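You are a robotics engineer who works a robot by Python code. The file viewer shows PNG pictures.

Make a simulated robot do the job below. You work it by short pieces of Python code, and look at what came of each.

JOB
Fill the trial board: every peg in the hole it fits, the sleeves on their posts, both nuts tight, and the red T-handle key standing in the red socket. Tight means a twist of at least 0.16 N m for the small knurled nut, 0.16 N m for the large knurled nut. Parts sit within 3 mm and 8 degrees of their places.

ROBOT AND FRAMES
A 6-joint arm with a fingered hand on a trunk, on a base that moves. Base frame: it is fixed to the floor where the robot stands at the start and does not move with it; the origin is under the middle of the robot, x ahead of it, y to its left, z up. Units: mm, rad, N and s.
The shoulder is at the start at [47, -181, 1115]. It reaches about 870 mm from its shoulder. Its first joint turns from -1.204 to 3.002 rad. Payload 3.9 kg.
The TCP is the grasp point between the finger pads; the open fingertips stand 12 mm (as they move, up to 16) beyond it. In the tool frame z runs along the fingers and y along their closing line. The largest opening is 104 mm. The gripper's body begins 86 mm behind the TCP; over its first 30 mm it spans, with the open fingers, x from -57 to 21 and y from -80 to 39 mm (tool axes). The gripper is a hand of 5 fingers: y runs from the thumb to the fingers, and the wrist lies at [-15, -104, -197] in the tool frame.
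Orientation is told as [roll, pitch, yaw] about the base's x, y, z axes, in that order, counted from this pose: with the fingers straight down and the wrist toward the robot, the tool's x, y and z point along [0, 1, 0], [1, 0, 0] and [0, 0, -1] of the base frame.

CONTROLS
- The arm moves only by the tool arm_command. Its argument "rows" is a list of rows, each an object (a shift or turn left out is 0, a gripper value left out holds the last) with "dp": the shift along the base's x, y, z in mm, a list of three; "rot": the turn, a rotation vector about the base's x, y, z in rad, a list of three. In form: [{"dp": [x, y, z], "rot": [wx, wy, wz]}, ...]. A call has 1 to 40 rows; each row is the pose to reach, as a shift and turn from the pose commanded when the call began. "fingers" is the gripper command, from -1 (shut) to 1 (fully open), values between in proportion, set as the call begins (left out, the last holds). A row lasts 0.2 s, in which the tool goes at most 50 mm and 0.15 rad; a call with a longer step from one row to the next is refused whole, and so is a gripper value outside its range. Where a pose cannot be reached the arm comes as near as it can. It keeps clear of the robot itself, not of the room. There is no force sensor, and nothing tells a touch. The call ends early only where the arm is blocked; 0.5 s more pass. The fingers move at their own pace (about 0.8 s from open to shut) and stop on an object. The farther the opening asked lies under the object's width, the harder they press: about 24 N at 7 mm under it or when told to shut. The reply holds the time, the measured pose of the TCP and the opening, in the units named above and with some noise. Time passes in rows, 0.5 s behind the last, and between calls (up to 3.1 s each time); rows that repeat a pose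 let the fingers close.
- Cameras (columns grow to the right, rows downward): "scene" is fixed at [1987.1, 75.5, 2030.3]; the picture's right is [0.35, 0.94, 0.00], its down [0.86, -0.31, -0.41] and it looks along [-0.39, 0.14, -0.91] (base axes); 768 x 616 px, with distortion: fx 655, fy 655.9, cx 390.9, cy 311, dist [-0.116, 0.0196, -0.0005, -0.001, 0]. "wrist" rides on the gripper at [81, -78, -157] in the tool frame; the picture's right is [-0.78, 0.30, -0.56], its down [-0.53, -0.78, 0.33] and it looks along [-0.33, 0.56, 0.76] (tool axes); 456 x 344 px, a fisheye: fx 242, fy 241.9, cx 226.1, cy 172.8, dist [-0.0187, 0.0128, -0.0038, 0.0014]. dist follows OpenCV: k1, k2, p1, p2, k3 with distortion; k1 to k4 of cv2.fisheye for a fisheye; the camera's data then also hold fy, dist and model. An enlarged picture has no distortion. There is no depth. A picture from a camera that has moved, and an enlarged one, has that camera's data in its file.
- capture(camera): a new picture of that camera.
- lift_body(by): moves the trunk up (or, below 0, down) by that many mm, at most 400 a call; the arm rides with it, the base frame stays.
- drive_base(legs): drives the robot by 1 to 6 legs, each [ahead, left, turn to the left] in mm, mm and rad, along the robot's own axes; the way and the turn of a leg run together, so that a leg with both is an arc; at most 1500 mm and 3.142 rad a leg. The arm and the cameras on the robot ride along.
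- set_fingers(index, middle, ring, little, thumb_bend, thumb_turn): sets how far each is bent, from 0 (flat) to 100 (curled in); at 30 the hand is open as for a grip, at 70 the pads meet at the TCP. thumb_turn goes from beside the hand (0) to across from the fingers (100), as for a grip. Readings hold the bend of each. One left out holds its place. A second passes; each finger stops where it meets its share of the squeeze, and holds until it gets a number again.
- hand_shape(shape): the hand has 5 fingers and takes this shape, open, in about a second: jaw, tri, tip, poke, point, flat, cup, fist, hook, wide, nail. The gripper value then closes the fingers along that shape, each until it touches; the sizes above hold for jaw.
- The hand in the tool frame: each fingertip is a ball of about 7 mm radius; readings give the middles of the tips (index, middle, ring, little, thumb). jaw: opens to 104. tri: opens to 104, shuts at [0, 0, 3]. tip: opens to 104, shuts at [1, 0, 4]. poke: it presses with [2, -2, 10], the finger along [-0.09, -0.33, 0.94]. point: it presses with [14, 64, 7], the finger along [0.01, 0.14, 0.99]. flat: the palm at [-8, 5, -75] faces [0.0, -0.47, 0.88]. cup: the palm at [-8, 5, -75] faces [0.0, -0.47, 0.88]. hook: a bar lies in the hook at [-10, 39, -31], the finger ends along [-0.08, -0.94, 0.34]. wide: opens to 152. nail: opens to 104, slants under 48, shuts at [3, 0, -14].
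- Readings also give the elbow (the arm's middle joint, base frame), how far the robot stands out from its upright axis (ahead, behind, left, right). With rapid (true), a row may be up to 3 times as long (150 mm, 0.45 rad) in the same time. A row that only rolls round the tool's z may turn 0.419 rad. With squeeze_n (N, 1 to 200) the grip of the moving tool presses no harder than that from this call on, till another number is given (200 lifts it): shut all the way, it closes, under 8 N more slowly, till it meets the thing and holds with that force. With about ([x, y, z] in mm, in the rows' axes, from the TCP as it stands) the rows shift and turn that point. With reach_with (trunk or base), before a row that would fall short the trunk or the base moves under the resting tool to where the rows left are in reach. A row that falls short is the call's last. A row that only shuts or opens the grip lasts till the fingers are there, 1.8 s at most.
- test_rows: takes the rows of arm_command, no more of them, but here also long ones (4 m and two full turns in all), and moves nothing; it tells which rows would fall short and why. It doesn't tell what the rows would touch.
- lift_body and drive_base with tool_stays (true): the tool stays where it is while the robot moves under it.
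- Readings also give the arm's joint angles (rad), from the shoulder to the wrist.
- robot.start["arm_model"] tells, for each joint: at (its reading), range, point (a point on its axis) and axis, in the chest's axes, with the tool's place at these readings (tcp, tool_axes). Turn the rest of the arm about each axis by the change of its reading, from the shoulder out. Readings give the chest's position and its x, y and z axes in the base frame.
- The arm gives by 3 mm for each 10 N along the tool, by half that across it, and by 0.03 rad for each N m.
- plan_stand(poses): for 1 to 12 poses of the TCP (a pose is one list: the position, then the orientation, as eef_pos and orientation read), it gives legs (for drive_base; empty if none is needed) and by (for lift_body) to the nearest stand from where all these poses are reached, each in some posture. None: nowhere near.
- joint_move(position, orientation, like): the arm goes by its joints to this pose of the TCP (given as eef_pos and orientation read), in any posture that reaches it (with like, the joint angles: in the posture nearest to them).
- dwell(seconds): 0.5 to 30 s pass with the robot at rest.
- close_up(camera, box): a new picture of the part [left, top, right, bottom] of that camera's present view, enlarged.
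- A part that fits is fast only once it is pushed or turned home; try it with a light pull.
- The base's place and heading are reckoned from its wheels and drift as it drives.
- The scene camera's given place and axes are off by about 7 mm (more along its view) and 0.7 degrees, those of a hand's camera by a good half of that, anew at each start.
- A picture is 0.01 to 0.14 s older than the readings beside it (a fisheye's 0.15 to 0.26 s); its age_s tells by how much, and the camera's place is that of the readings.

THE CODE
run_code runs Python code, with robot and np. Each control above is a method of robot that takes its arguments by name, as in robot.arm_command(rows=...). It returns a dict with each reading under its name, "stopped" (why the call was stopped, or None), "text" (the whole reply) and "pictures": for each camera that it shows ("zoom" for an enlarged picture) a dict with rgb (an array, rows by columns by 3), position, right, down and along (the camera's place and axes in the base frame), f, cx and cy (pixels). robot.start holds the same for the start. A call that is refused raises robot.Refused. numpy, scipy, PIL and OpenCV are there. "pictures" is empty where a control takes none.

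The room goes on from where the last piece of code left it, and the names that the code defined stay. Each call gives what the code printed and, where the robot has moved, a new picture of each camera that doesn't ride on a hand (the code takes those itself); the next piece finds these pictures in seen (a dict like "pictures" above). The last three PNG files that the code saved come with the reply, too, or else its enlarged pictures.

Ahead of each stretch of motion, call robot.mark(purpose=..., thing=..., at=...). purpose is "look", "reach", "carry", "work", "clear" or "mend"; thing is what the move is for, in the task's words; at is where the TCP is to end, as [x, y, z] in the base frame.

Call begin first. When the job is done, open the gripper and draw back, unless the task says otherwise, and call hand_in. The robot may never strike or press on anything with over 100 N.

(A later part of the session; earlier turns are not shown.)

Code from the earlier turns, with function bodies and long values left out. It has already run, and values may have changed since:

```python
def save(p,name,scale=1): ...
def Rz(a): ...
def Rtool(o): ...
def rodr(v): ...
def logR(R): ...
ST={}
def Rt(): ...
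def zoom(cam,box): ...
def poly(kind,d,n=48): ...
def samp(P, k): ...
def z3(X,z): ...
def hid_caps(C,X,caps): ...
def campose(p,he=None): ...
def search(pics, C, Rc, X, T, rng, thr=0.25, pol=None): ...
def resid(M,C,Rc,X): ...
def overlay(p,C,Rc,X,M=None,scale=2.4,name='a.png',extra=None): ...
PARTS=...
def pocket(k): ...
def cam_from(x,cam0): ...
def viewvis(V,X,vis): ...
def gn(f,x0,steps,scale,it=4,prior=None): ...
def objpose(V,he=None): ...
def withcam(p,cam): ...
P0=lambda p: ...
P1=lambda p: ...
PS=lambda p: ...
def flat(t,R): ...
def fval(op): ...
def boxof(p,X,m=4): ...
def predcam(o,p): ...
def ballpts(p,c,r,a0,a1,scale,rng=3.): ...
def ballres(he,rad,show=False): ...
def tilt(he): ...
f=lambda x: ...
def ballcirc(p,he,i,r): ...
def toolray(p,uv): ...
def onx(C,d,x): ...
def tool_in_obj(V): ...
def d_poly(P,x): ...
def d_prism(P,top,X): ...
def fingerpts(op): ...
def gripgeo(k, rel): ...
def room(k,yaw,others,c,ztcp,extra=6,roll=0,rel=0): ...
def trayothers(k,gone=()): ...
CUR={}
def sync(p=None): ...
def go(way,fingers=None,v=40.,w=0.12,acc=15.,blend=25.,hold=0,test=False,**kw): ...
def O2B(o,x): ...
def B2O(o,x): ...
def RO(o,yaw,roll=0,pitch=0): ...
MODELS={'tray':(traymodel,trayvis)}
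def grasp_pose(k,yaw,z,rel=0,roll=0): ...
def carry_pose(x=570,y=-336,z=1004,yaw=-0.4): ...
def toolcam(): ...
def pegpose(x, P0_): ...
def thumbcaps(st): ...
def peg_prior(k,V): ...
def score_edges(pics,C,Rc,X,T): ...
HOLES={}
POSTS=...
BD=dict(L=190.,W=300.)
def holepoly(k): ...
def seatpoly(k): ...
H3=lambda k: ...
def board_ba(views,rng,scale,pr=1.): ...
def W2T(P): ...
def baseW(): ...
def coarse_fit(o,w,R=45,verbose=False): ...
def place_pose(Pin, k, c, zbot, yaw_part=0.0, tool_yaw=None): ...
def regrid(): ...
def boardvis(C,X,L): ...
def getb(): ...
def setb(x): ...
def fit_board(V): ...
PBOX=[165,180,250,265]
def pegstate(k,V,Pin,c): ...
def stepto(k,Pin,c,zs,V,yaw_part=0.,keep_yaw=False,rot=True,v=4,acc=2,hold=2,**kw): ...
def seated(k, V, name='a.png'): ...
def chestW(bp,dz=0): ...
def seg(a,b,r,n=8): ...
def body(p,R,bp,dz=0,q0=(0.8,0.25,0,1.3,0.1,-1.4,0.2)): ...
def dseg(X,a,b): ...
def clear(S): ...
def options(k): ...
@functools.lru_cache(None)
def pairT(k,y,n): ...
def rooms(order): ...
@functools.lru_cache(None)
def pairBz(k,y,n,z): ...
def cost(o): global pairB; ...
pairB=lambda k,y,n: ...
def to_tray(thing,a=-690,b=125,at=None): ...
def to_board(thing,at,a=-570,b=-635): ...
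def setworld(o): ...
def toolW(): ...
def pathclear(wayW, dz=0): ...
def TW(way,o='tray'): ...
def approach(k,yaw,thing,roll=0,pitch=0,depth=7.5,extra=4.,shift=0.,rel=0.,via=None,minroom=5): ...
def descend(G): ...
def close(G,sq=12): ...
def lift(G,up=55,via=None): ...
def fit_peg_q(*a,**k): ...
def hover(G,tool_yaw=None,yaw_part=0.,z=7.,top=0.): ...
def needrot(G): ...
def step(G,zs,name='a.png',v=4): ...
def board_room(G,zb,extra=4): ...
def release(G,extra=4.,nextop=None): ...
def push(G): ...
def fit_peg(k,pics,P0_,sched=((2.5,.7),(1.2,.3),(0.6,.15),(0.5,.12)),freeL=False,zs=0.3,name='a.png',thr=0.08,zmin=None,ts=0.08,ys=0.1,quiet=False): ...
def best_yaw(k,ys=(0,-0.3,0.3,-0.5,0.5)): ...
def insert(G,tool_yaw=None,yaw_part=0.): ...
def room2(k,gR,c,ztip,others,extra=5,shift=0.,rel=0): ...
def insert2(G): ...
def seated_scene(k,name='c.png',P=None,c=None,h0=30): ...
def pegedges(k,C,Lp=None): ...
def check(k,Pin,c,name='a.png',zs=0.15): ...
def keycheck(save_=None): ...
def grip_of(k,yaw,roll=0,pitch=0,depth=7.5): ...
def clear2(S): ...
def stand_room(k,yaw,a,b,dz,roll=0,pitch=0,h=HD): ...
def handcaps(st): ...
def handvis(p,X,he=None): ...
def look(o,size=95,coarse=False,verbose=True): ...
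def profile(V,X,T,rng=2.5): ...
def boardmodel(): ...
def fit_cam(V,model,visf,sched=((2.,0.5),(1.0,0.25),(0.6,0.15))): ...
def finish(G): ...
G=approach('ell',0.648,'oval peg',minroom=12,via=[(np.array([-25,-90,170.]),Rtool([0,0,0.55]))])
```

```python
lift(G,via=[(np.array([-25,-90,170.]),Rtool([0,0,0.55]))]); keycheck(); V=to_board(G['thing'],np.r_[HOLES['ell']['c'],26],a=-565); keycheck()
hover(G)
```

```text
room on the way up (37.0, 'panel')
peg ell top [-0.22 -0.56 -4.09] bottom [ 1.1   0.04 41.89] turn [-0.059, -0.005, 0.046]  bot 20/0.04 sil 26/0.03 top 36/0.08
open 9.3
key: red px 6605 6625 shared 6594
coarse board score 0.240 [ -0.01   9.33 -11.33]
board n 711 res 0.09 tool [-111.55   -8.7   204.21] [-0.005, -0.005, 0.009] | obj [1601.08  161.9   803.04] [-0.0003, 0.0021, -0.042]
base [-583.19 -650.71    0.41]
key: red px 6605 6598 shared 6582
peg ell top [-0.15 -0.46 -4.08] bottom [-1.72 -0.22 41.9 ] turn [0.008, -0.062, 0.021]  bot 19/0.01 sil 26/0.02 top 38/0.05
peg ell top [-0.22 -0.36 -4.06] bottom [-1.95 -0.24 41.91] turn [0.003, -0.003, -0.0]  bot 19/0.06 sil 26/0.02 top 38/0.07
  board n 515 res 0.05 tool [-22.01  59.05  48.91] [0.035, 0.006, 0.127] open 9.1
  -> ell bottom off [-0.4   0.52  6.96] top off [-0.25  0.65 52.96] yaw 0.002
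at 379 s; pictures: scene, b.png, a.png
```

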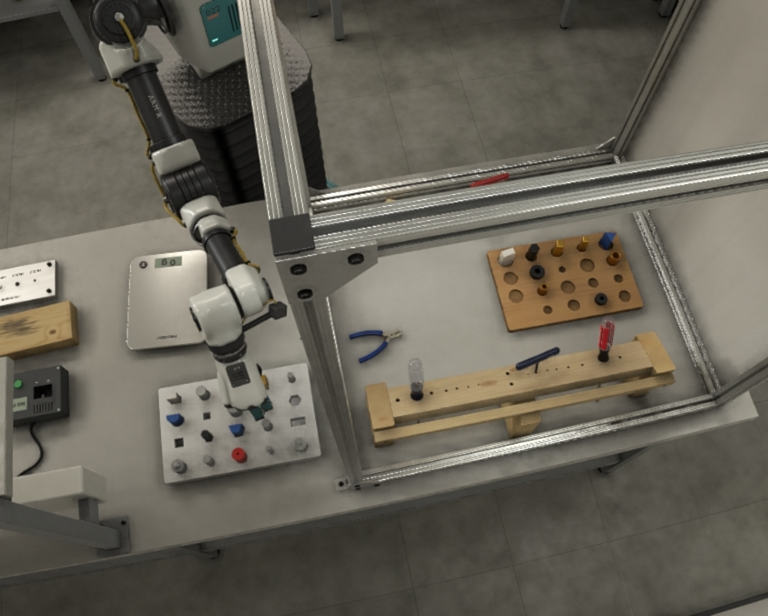

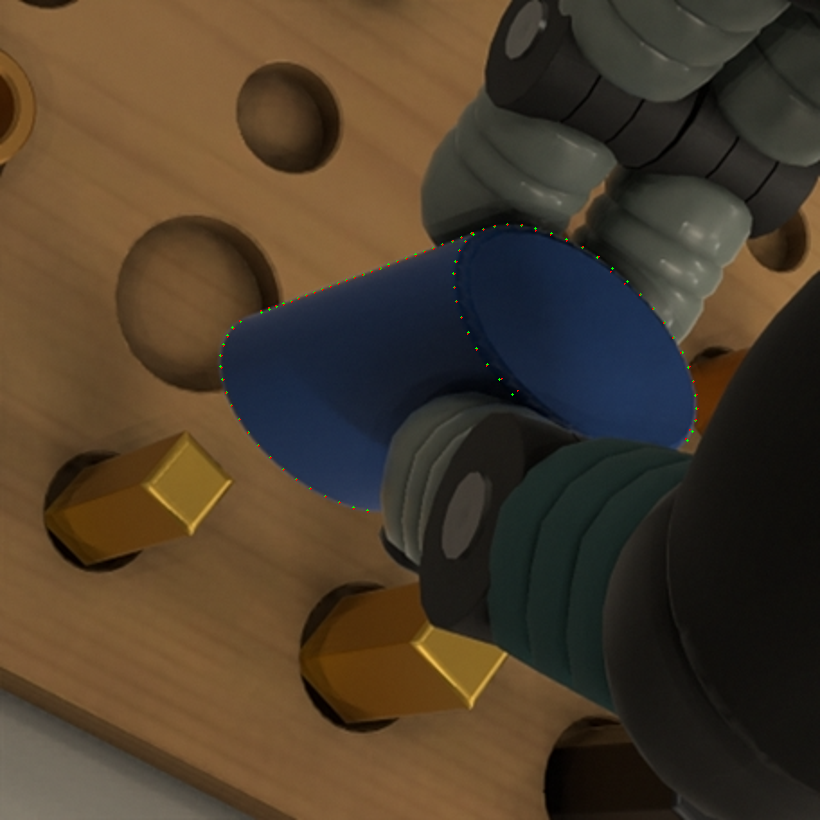

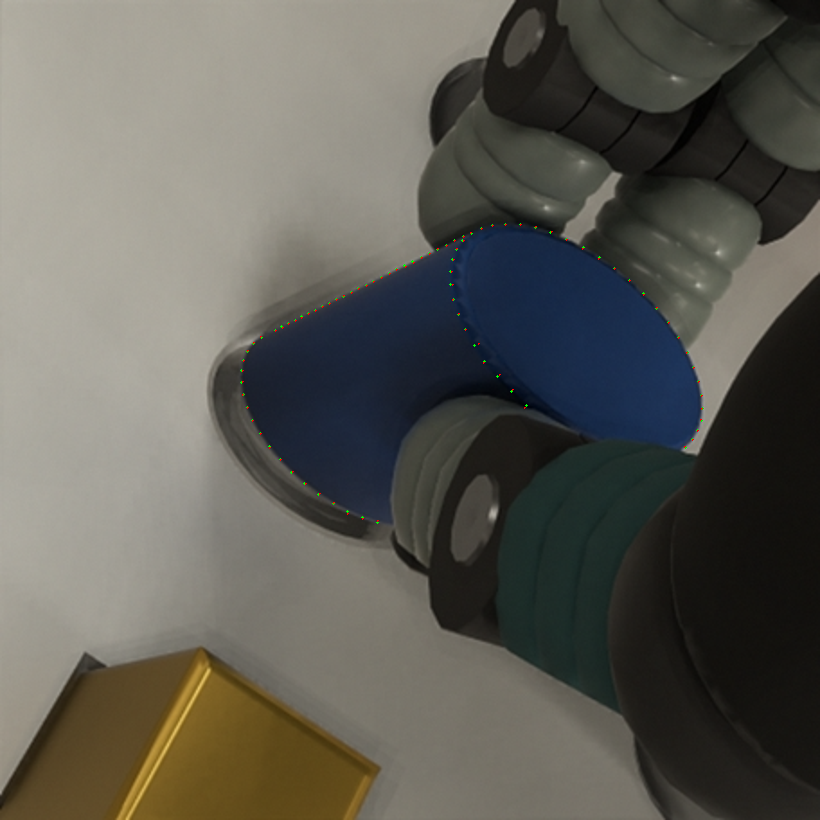

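```python
ok=False
if insert2(G): ok=finish(G); print(ok)
if ok:
    V=to_tray('large hexagon peg',a=-735,b=135,at=np.r_[pocket('hex20'),34])
    G=approach('hex20',-0.24,'large hexagon peg',minroom=12); descend(G); close(G)
```

```text
peg ell top [-0.18 -0.39 -4.05] bottom [-1.93 -0.29 41.92] turn [0.001, -0.001, -0.005]  sil 24/0.03 top 26/0.03
  board n 493 res 0.05 tool [-20.66  58.29  41.04] [0.035, 0.006, 0.127] open 9.1
  -> ell bottom off [ 0.93 -0.21 -0.91] top off [ 1.07 -0.07 45.09] yaw 0.007
push to -8.0 (np.float64(-0.16676201865996987), 'r16')
peg ell top [-0.2  -0.6  -4.05] bottom [-1.87 -0.4  41.92] turn [-0.002, 0.002, -0.004]  sil 20/0.25 top 26/0.04
  board n 491 res 0.04 tool [-21.27  56.89  33.69] [0.035, 0.006, 0.126] open 9.9
  -> ell bottom off [ 0.18 -1.6  -8.26] top off [ 0.26 -1.52 37.74] yaw 0.010
open 20.5 [  8.1  15.8   4.1  -8.9  15.8   4.7  -0.1 -17.8   3. ]
board n 711 res 0.09 tool [-109.11  -11.37  204.06] [-0.0, -0.006, 0.013] | obj [1600.28  161.44  802.96] [0.0007, 0.0026, -0.049]
scene: top of ell at 28.0 score 0.87
True
coarse tray score 0.239 [  0.01 -14.67  -2.67]
tray n 910 res 0.20 tool [-59.56  52.95 212.87] [0.001, -0.005, 0.006] | obj [1439.52  887.19  795.23] [-0.0006, 0.0018, -0.0501]
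base [-715.09  134.93    0.41]
room (25.0, 'key') 
tray n 935 res 0.21 tool [-65.74 -57.81  55.82] [0.0, 0.003, -0.243] | obj [1440.57  887.33  794.07] [-0.0008, 0.0012, -0.0475]
tray n 887 res 0.22 tool [-63.35 -58.49  33.52] [-0.001, 0.003, -0.244] | obj [1440.28  890.8   795.28] [0.0011, -0.0058, -0.0374]
want [-63.96 -58.06  34.  ] tips [  8.4  18.8   3.6  -9.2  18.8   3.7  -0.2 -20.2   3.2]
tray n 891 res 0.23 tool [-63.82 -57.26  33.98] [0.0, -0.004, -0.235] | obj [1441.36  889.61  795.04] [0.0018, 0.0001, -0.0477]
open 14.9 tips [  9.3  11.7   4.7  -8.9  14.3   4.3   1.2 -14.7   3.1]
peg hex20 top [-1.31  0.21 -4.04] bottom [-0.03 -0.83 41.94] turn [0.021, 0.025, 0.213]  crease 31/0.05 sil 20/0.06 top 59/0.04
at 401 s; pictures: scene, b.png, c.png, a.png
```

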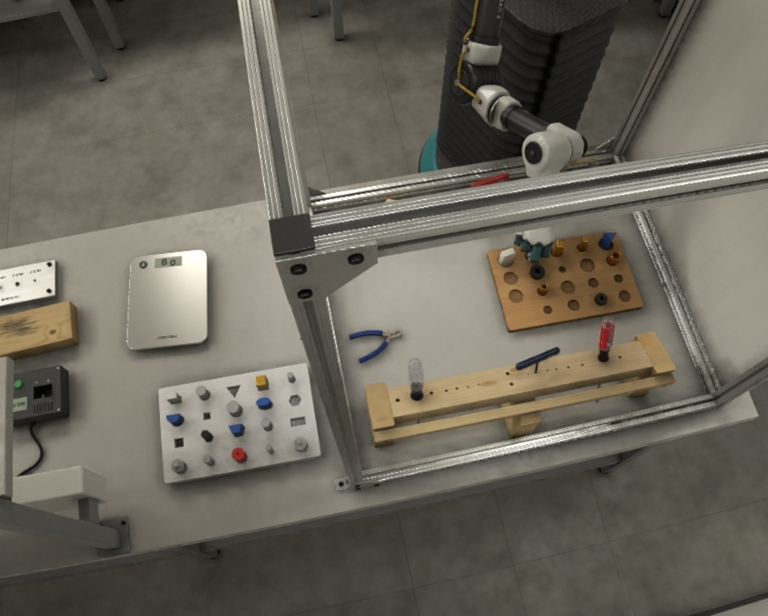

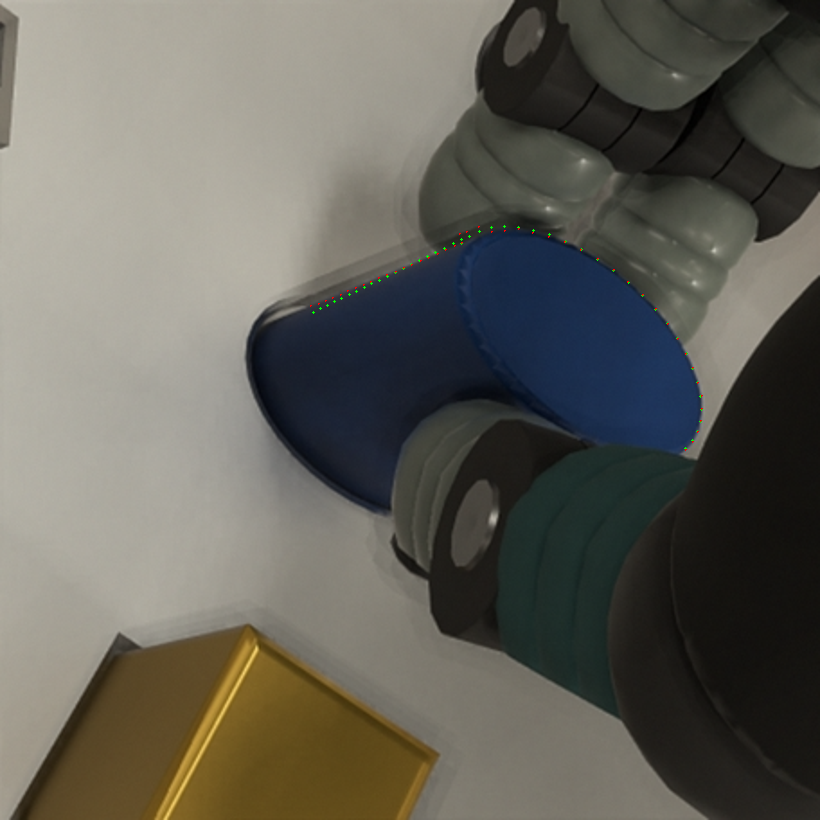

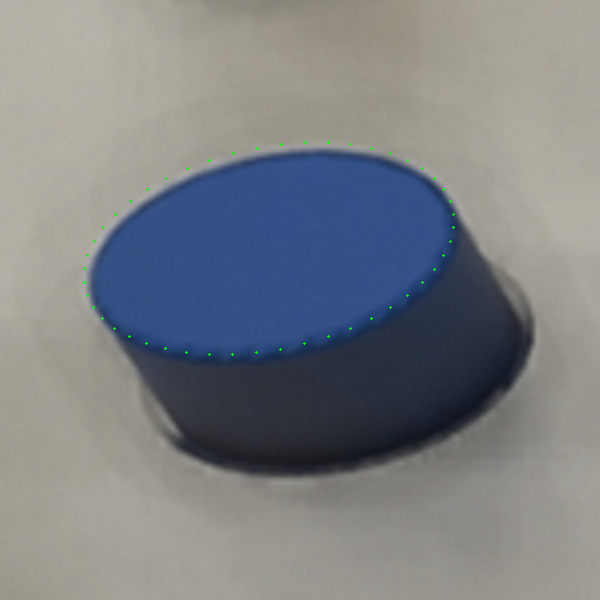

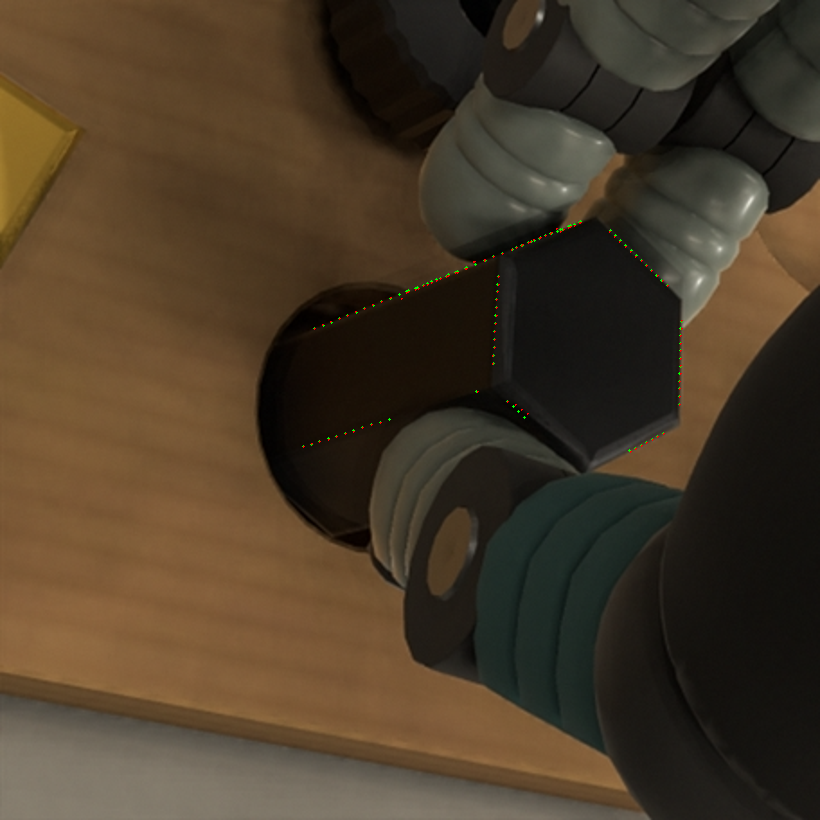

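```python
lift(G); V=to_board(G['thing'],np.r_[HOLES['hex20']['c'],26],a=-565,b=-628); keycheck()
hover(G)
V=G['V']; X,T,L=boardmodel(); overlay(zoom('wrist',[110,120,290,330]),*V['cam'],X[V['M'][:,0].astype(int)],V['M'],name='b.png',scale=2)
```

```text
room on the way up (29.0, 'key')
peg hex20 top [-1.91  0.24 -3.89] bottom [-0.38 -0.59 42.08] turn [-0.005, 0.005, 0.003]  bot 24/0.06 crease 41/0.07 sil 30/0.07 top 51/0.10
open 14.0
coarse board score 0.240 [ 0.   17.33  4.  ]
board n 606 res 0.09 tool [-91.7   16.88 202.19] [-0.002, -0.003, 0.013] | obj [1605.34  163.23  802.18] [0.0005, 0.0021, -0.0452]
base [-563.83 -619.99    0.42]
key: red px 6605 6599 shared 6581
peg hex20 top [-2.11  0.22 -3.92] bottom [-2.27 -0.44 42.08] turn [-0.004, -0.036, -0.026]  bot 24/0.06 crease 52/0.15 sil 29/0.03 top 61/0.04
peg hex20 top [-1.83  0.36 -3.91] bottom [-1.73 -0.91 42.07] turn [0.013, 0.006, -0.014]  bot 24/0.10 crease 51/0.20 sil 30/0.09 top 61/0.05
  board n 320 res 0.07 tool [-22.03 117.76  50.12] [0.007, -0.011, 0.196] open 14.0
  -> hex20 bottom off [-0.15  0.26  8.03] top off [ 0.7  -0.   54.02] yaw 0.015
at 416 s; pictures: scene, a.png, b.png
```

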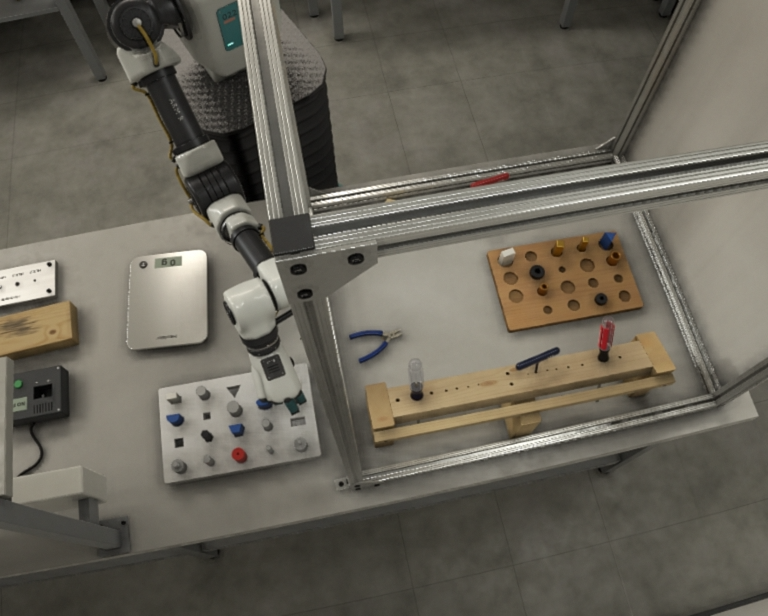

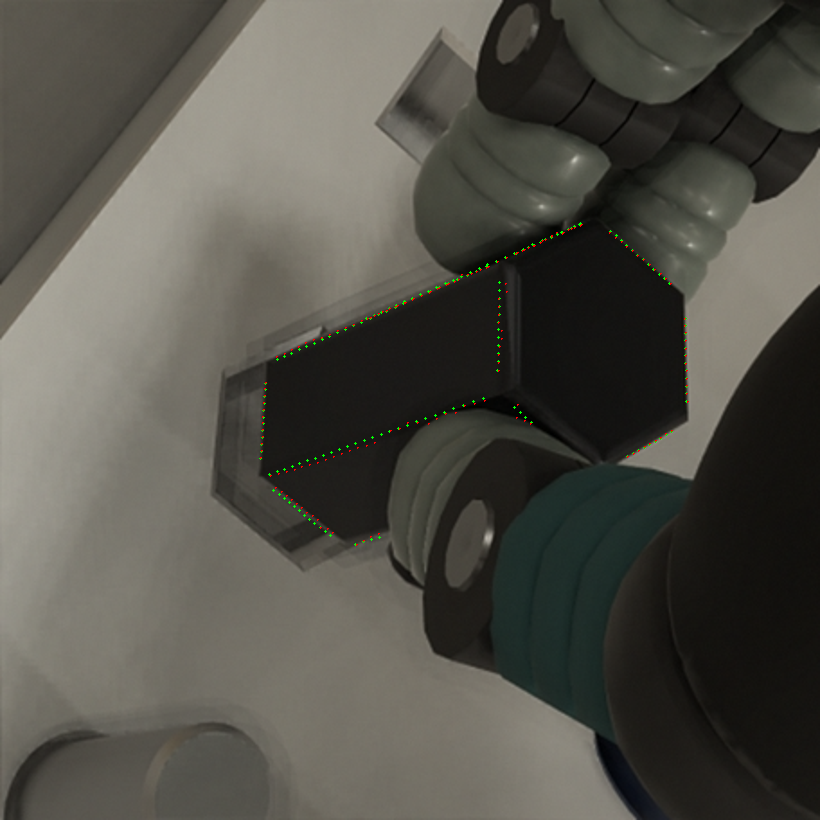

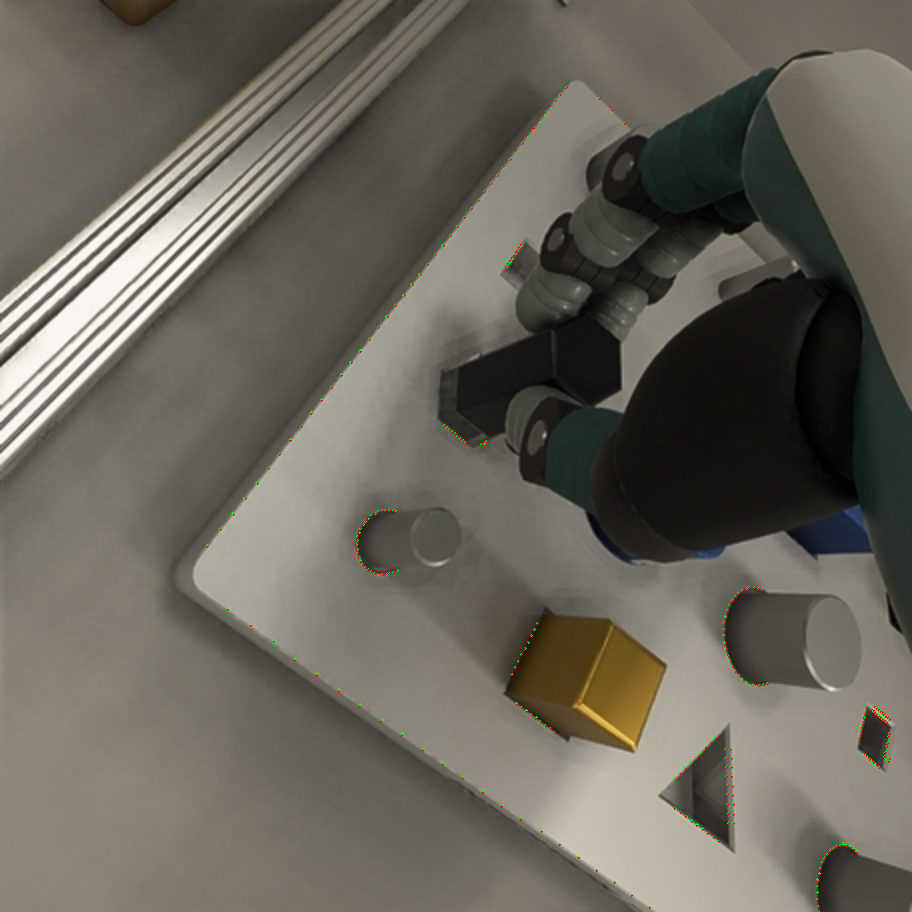

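```python
ok=False
if insert2(G): ok=finish(G); print(ok)
```

```text
peg hex20 top [-1.38  0.36 -3.94] bottom [-1.12 -0.8  42.05] turn [-0.002, 0.003, 0.009]  crease 39/0.07 sil 24/0.02 top 42/0.03
  board n 301 res 0.06 tool [-21.88 117.99  40.85] [-0.007, -0.024, 0.184] open 14.1
  -> hex20 bottom off [ 0.63  0.63 -1.2 ] top off [ 0.67  0.72 44.8 ] yaw -0.007
push to -15.0 (np.float64(2.5301966452175915), 'r12')
peg hex20 top [-1.25  0.23 -3.96] bottom [-0.84 -0.82 42.03] turn [-0.002, 0.003, 0.008]  crease 24/0.12 sil 16/0.05 top 42/0.04
  board n 267 res 0.07 tool [-22.22 116.55  27.36] [-0.006, -0.024, 0.185] open 14.1
  -> hex20 bottom off [  0.2   -0.48 -14.67] top off [ 0.19 -0.62 31.33] yaw -0.014
open 23.1 [  8.5  18.9   4.4  -8.4  20.4   3.3  -0.4 -19.6   3.3]
board n 649 res 0.10 tool [-89.26  22.77 201.7 ] [0.006, -0.009, 0.011] | obj [1605.16  162.94  801.61] [-0.001, 0.0023, -0.0434]
scene: top of hex20 at 28.5 score 1.20
True
at 423 s; pictures: scene, a.png, b.png, c.png
```

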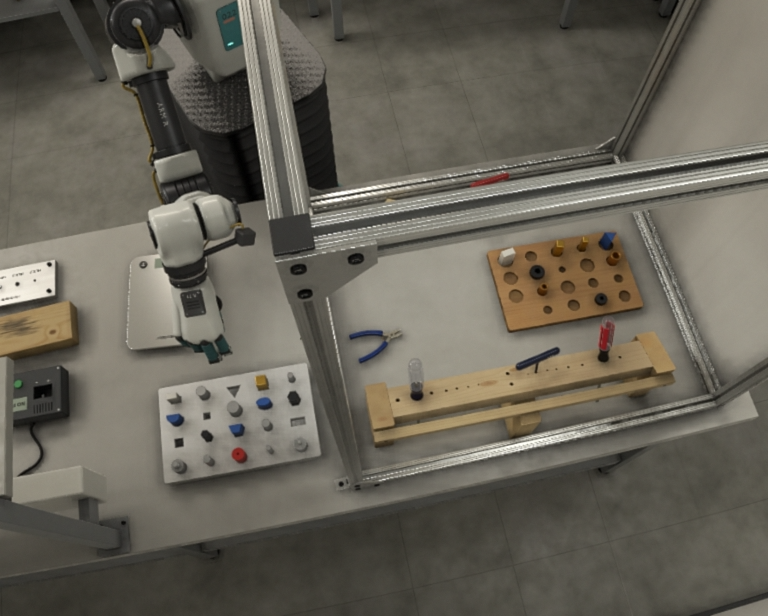

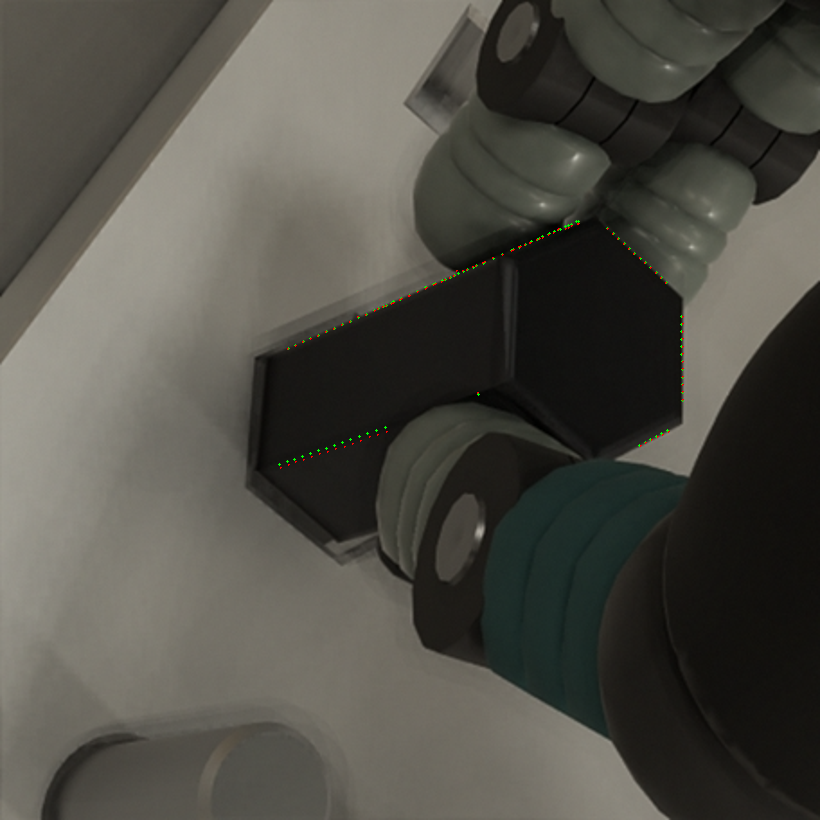

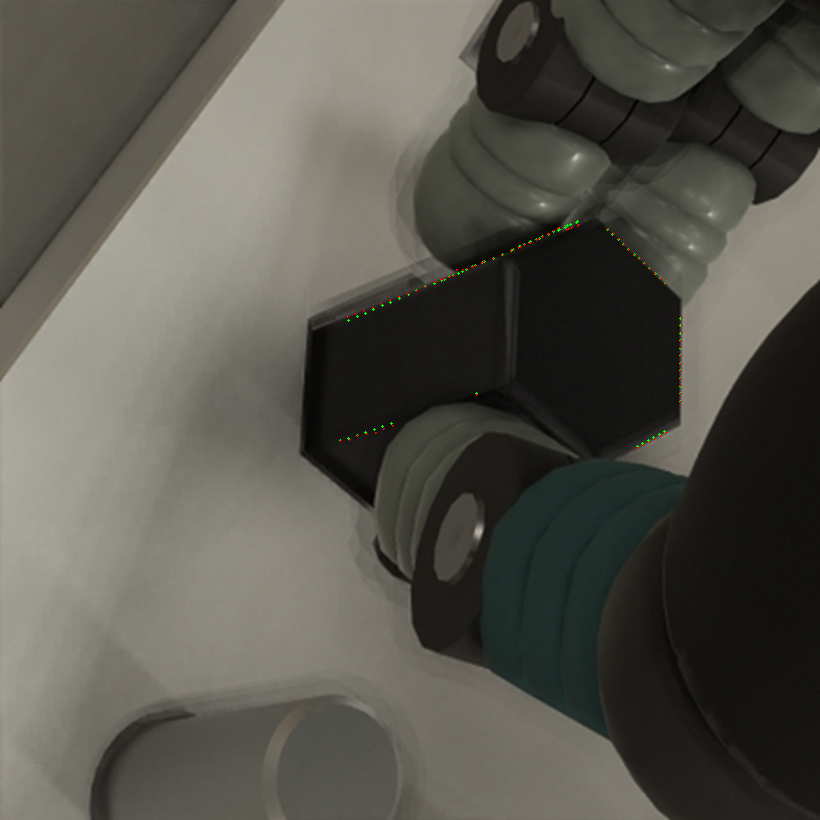

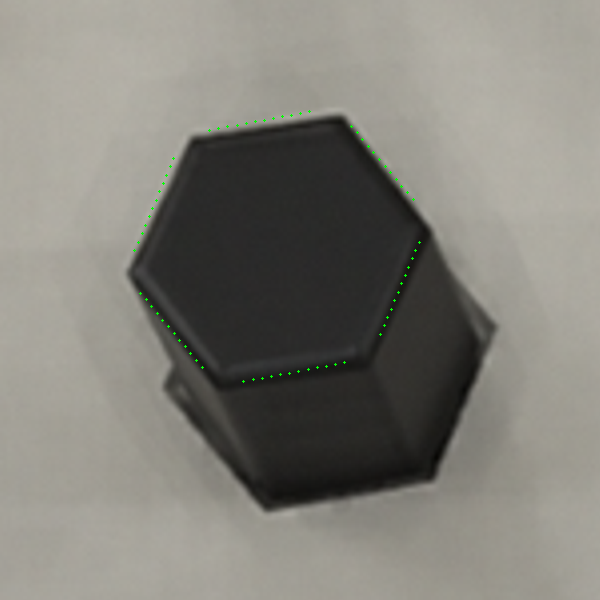

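```python
V=to_tray('large white peg',a=-740,b=125,at=np.r_[pocket('rectL'),34])
viaL=[(np.array([-55,-95,160.]),Rtool([0,0,0.15])@rodr([0.08,0,0]))]
G=approach('rectL',0.186,'large white peg',pitch=0.08,depth=7,minroom=14,via=viaL); descend(G); close(G)
save(zoom('scene',[420,90,600,234]),'b.png')
```

```text
coarse tray score 0.237 [-0.01 -9.33 10.  ]
tray n 816 res 0.17 tool [-86.33  60.56 209.12] [0.004, -0.007, 0.029] | obj [1445.98  900.36  795.46] [0.0003, 0.0005, -0.0461]
base [-746.29  129.08    0.43]
room (22.0, 'key') 
tray n 1057 res 0.18 tool [ -66.08 -115.86   55.33] [0.003, 0.082, 0.186] | obj [1449.83  900.83  794.01] [-0.0004, -0.001, -0.0478]
tray n 1006 res 0.19 tool [ -63.53 -116.06   34.81] [0.003, 0.082, 0.186] | obj [1448.86  901.88  794.3 ] [0.0001, -0.0036, -0.045]
want [ -63.68 -115.55   34.44] tips [  8.7  17.1   4.   -9.4  16.    4.2   0.  -17.1   2.8]
tray n 998 res 0.18 tool [ -63.33 -115.94   34.18] [0.002, 0.076, 0.186] | obj [1448.53  901.71  794.79] [0.0001, 0.0025, -0.0453]
open 11.5 tips [  7.5  12.6   4.6  -8.8  11.4   3.5   0.1 -11.1   3. ]
peg rectL top [-1.07  0.55 -3.71] bottom [ 1.53  0.18 42.21] turn [0.086, 0.061, 0.073]  crease 20/0.11 sil 20/0.17 top 33/0.08
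at 438 s; pictures: scene, a.png, b.png
```

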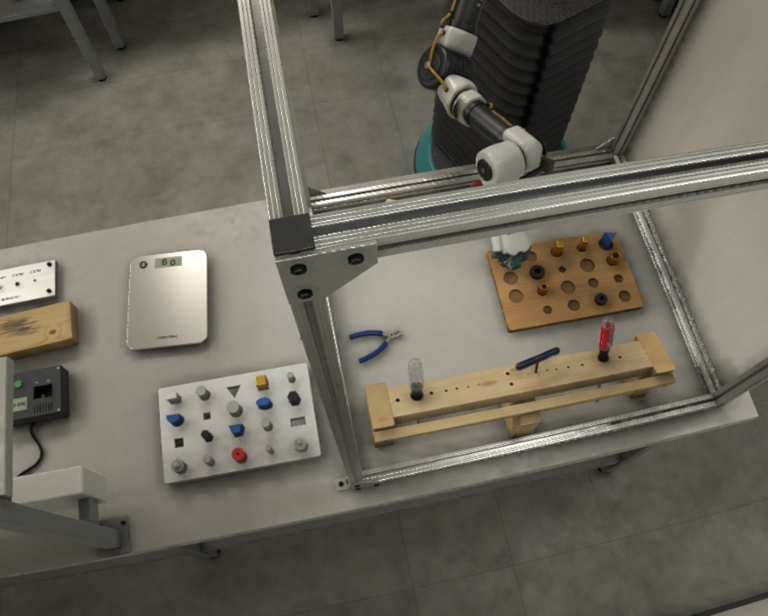

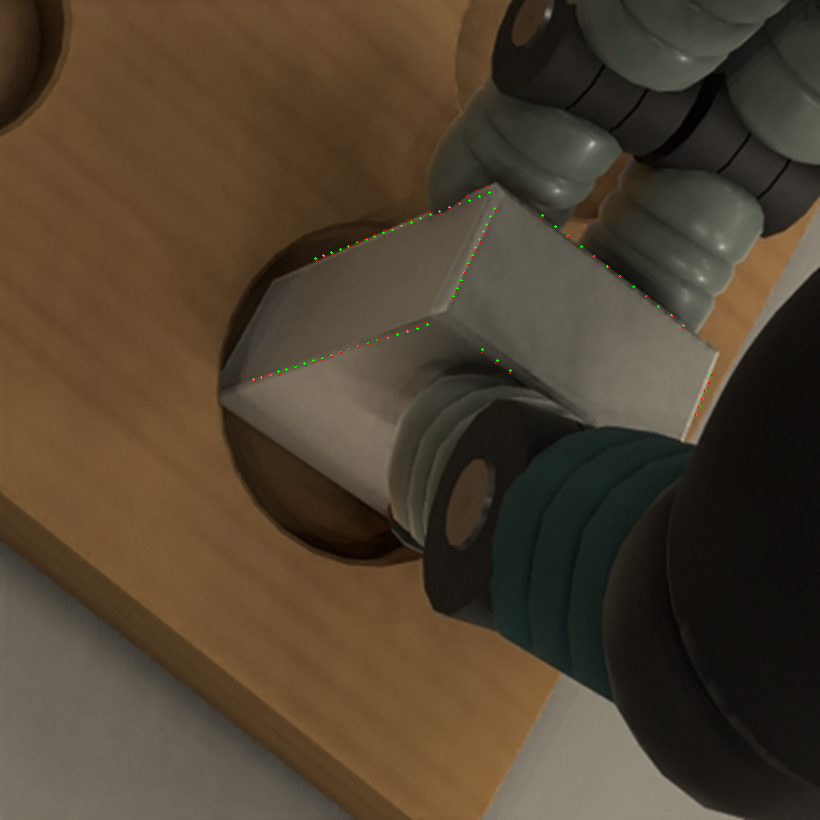

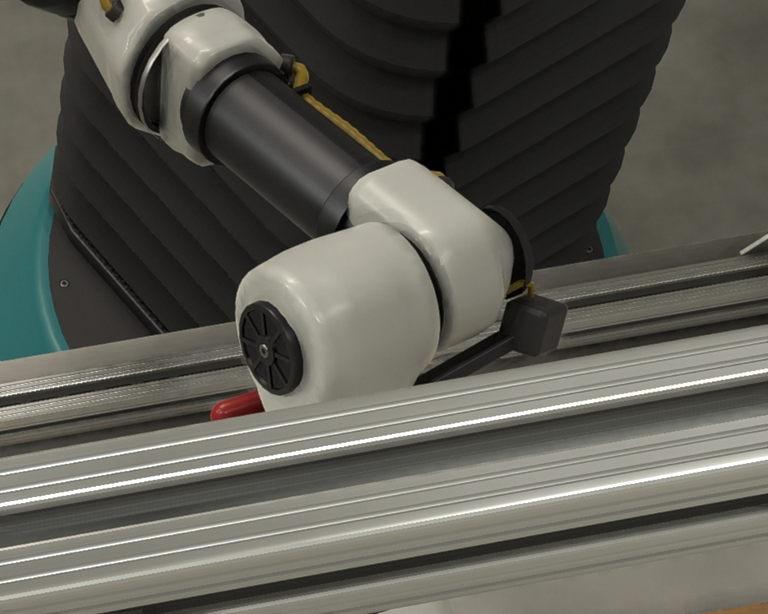

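```python
lift(G,via=viaL); V=to_board(G['thing'],np.r_[HOLES['rectL']['c'],26],a=-560,b=-628); keycheck()
hover(G)
```

```text
room on the way up (27.0, 'key')
peg rectL top [-0.56  0.34 -3.78] bottom [-0.18  1.38 42.21] turn [-0.031, -0.048, -0.005]  bot 23/0.02 crease 26/0.05 sil 26/0.05 top 33/0.03
open 10.2
coarse board score 0.243 [ 0.   12.67 -2.  ]
board n 553 res 0.09 tool [-95.06  22.78 201.97] [-0.006, 0.001, 0.029] | obj [1609.69  171.29  803.83] [-0.0009, 0.0001, -0.0442]
base [-569.33 -629.9     0.43]
key: red px 6605 6594 shared 6579
peg rectL top [-1.04 -0.75 -3.77] bottom [ 0.34  0.71 42.18] turn [-0.01, 0.02, -0.049]  bot 22/0.03 crease 26/0.27 sil 26/0.16 top 32/0.04
peg rectL top [-0.12 -0.71 -3.75] bottom [ 1.17  0.83 42.21] turn [-0.0, -0.0, 0.052]  bot 23/0.08 crease 26/0.11 sil 26/0.17 top 35/0.08
  board n 419 res 0.06 tool [ 21.99 115.37  49.56] [-0.029, 0.034, 0.022] open 10.0
  -> rectL bottom off [ 0.46 -0.69  7.34] top off [ 0.45 -0.66 53.34] yaw -0.050
at 454 s; pictures: scene, b.png, a.png
```

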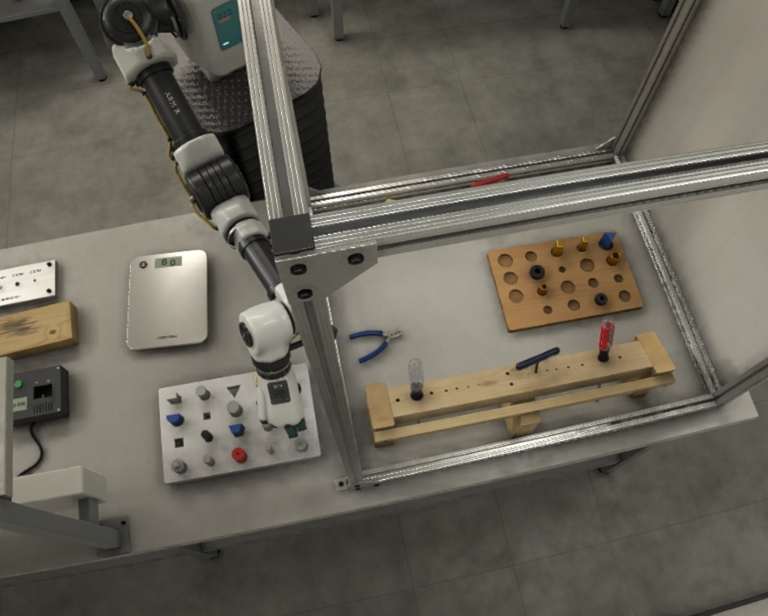

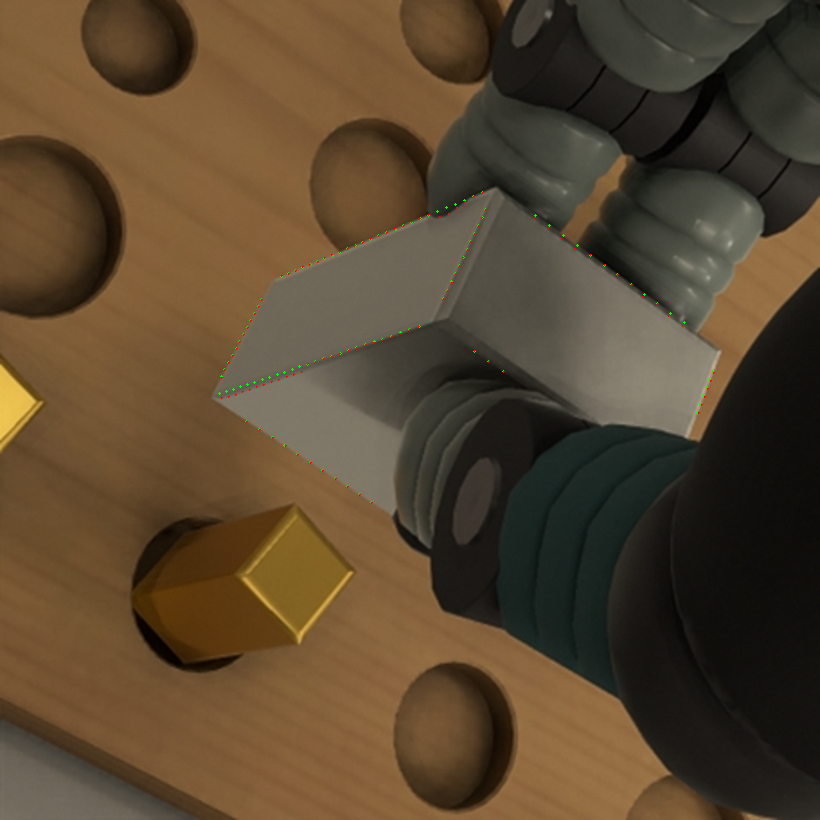

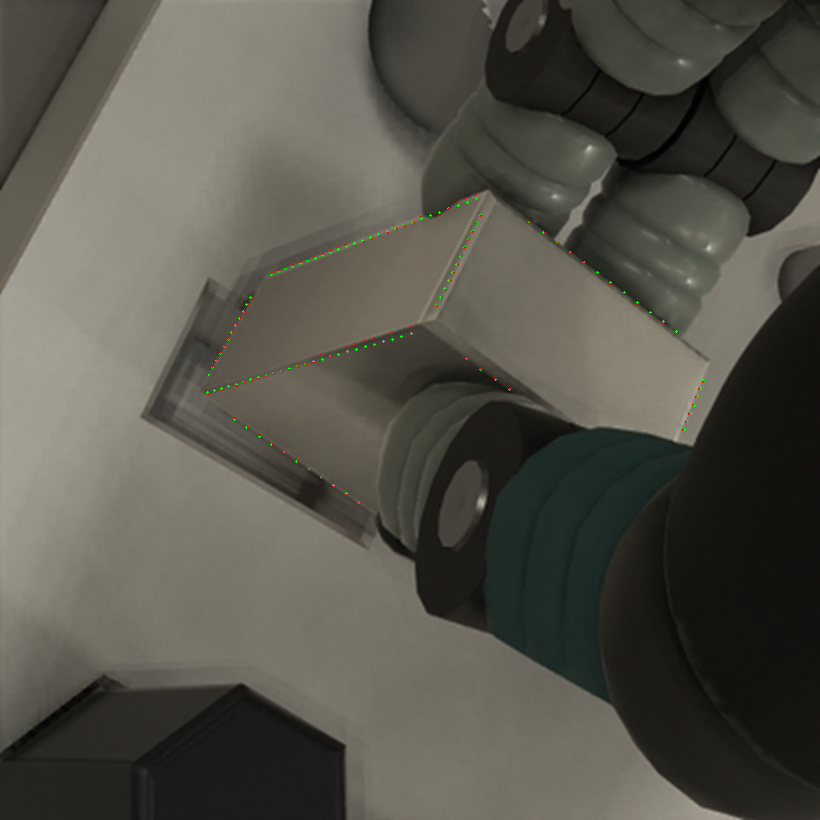

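```python
ok=False
if insert2(G): ok=finish(G); print(ok)
```

```text
peg rectL top [ 0.22 -0.7  -3.76] bottom [ 1.38  0.78 42.2 ] turn [0.002, -0.002, 0.018]  crease 24/0.02 sil 24/0.05 top 19/0.06
  board n 372 res 0.07 tool [ 21.45 117.3   41.56] [-0.028, 0.036, 0.071] open 9.2
  -> rectL bottom off [-0.28  1.44 -0.66] top off [-0.09  1.59 45.34] yaw -0.020
push to -11.0 (np.float64(2.789024782278446), 'hex20')
peg rectL top [ 0.21 -0.78 -3.78] bottom [ 1.36  0.71 42.18] turn [-0.0, -0.0, -0.003]  crease 18/0.03 sil 18/0.09 top 19/0.08
  board n 350 res 0.07 tool [ 22.09 115.77  31.71] [-0.028, 0.031, 0.086] open 9.1
  -> rectL bottom off [  0.52  -0.11 -10.5 ] top off [ 0.45  0.02 35.5 ] yaw -0.001
open 17.8 [  9.2  17.1   3.8  -9.2  16.6   3.7  -0.1 -17.8   2.6]
board n 590 res 0.11 tool [-95.33  23.02 201.67] [0.001, -0.005, 0.037] | obj [1610.18  171.25  802.95] [0.0002, 0.0036, -0.0452]
scene: top of rectL at 28.0 score 0.47
True
at 461 s; pictures: scene, a.png, b.png, c.png
```

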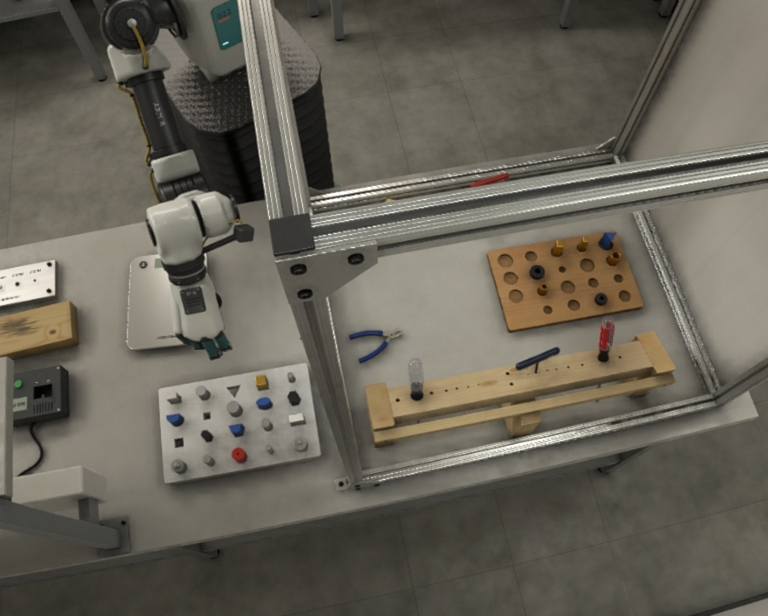

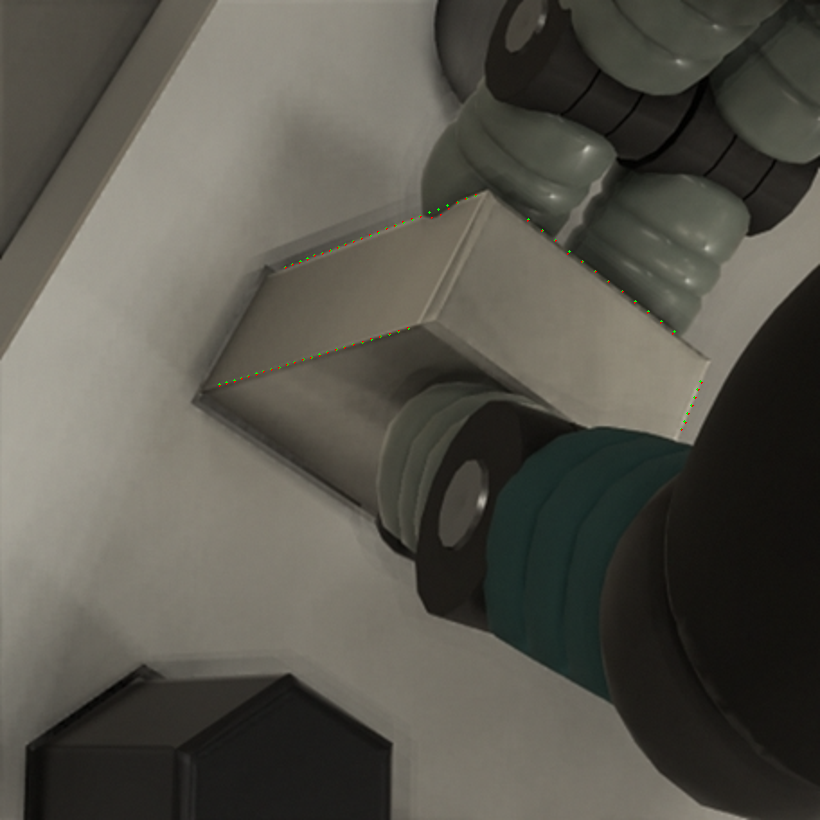

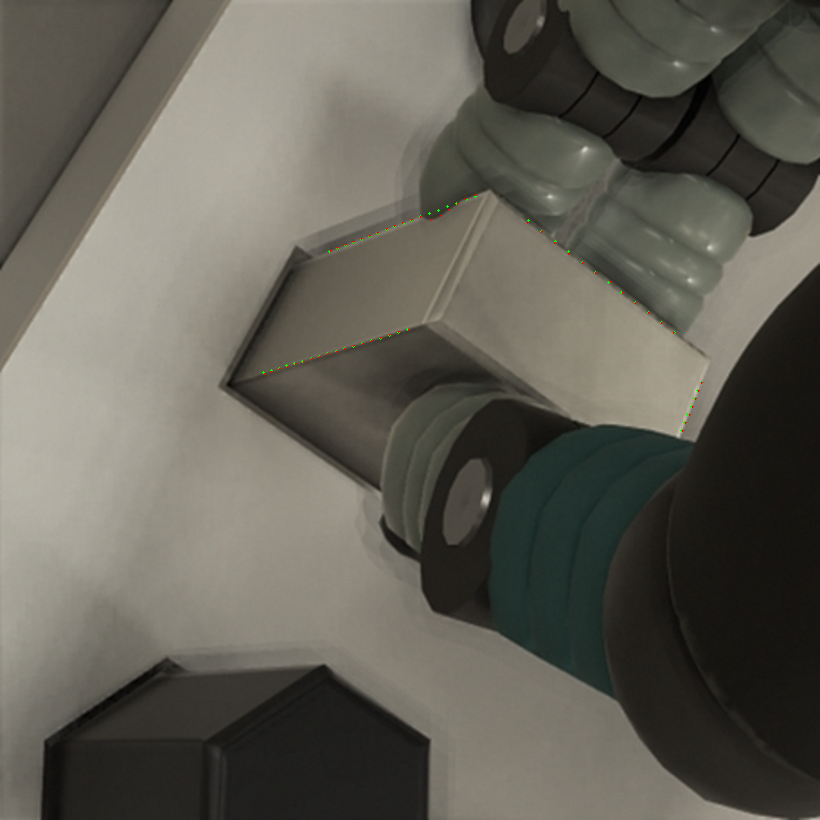

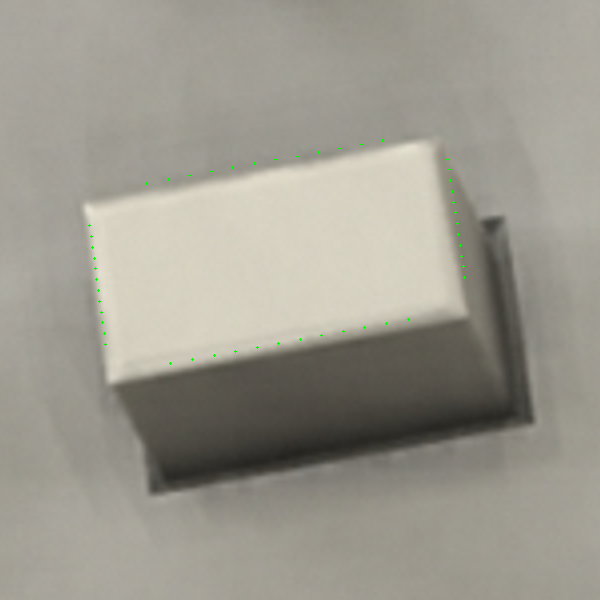

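```python
def fit_peg_multi(k,pics,P0_,**kw):
    # tries several start turns and keeps the best-supported fit
    best=None; Ct,Rtc=toolcam()
    for dy in (0,0.2,-0.2,0.4,-0.4,0.6,-0.6):
        P,_=fit_peg(k,pics,(P0_[0],P0_[1]@Rz(dy)),name=None,quiet=True,**kw)
        C=P[1].T@(Ct-P[0]); X,T,L=pegedges(k,C); ok=~hid_caps(Ct,X@P[1].T+P[0],thumbcaps(pics[0]['st']))&(X[:,2]>kw.get('zmin',-99))
        M=search(pics,C,Rtc@P[1],X[ok],T[ok],0.4,thr=0.08); r=resid(M,C,Rtc@P[1],X[ok]); s=(np.minimum(M[:,5],0.8)*np.exp(-0.5*(r/0.15)**2)).sum()/ok.sum()
        if best is None or s>best[0]+0.01: best=(s,P,dy)
    print('start turn',best[2],'support %.2f'%best[0]); return best[1]
def close(G,sq=12):
    k=G['k']; err=np.linalg.norm(G['V0']['tool'][0]-G['gp']) if 'V0' in G else 0
    tg=TW([(G['gp'],G['gR'])]) if err>0.8 else [(CUR['p'],None)]
    go(tg,fingers=-1,squeeze_n=sq,hold=4); V=look('tray'); a=zoom('wrist',PBOX); G['V']=V; G['pic']=a
    print('open',ST['opening'],'tips',np.array(ST['fingertips'])[[0,1,4]].ravel())
    G['prior']=P=peg_prior(k,V); zm=-PARTS[k]['top']+4
    if PARTS[k]['kind']!='round': P=fit_peg_multi(k,[a],P,zmin=zm); P=(np.r_[P[0][:2],G['prior'][0][2]],P[1])
    G['P'],_=fit_peg(k,[a],P,zmin=zm,name='a.png'); print('turned in the grip by',logR(G['P'][1]@G['prior'][1].T).round(3).tolist())
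V=to_tray('middle square peg',a=-745,b=125,at=np.r_[pocket('sq16'),34])
G=approach('sq16',-0.29,'middle square peg',minroom=12); descend(G); close(G)
```

```text
coarse tray score 0.242 [  0.   -10.67   2.67]
tray n 910 res 0.19 tool [-67.85  32.54 211.6 ] [0.001, -0.001, 0.012] | obj [1451.52  900.85  793.35] [-0.0011, 0.0008, -0.0481]
base [-726.02  116.14    0.41]
room (32.0, 'table') 
tray n 775 res 0.20 tool [-62.52   0.19  53.87] [-0.003, 0.003, -0.288] | obj [1449.77  902.37  795.94] [0.0003, 0.0006, -0.0481]
tray n 778 res 0.21 tool [-65.    -0.11  35.  ] [-0.001, -0.006, -0.287] | obj [1449.38  902.02  794.38] [0.0007, 0.0015, -0.0487]
want [-63.78   0.08  34.  ] tips [  8.7  17.8   3.7  -9.5  16.9   3.7   0.  -19.3   3.2]
tray n 767 res 0.21 tool [-63.74   0.33  33.29] [-0.002, 0.003, -0.296] | obj [1450.31  900.81  794.94] [0.0004, 0.0008, -0.0487]
open 10.1 tips [ 8.3 11.4  2.7 -9.2 12.2  4.5  2.2 -9.6  2.5]
start turn -0.4 support 0.37
peg sq16 top [-1.39  2.75 -4.68] bottom [ 0.99  0.25 41.19] turn [0.052, 0.04, -0.002]  crease 20/0.07 sil 20/0.10 top 34/0.04
turned in the grip by [0.067, 0.04, 0.372]
at 474 s; pictures: scene, a.png
```

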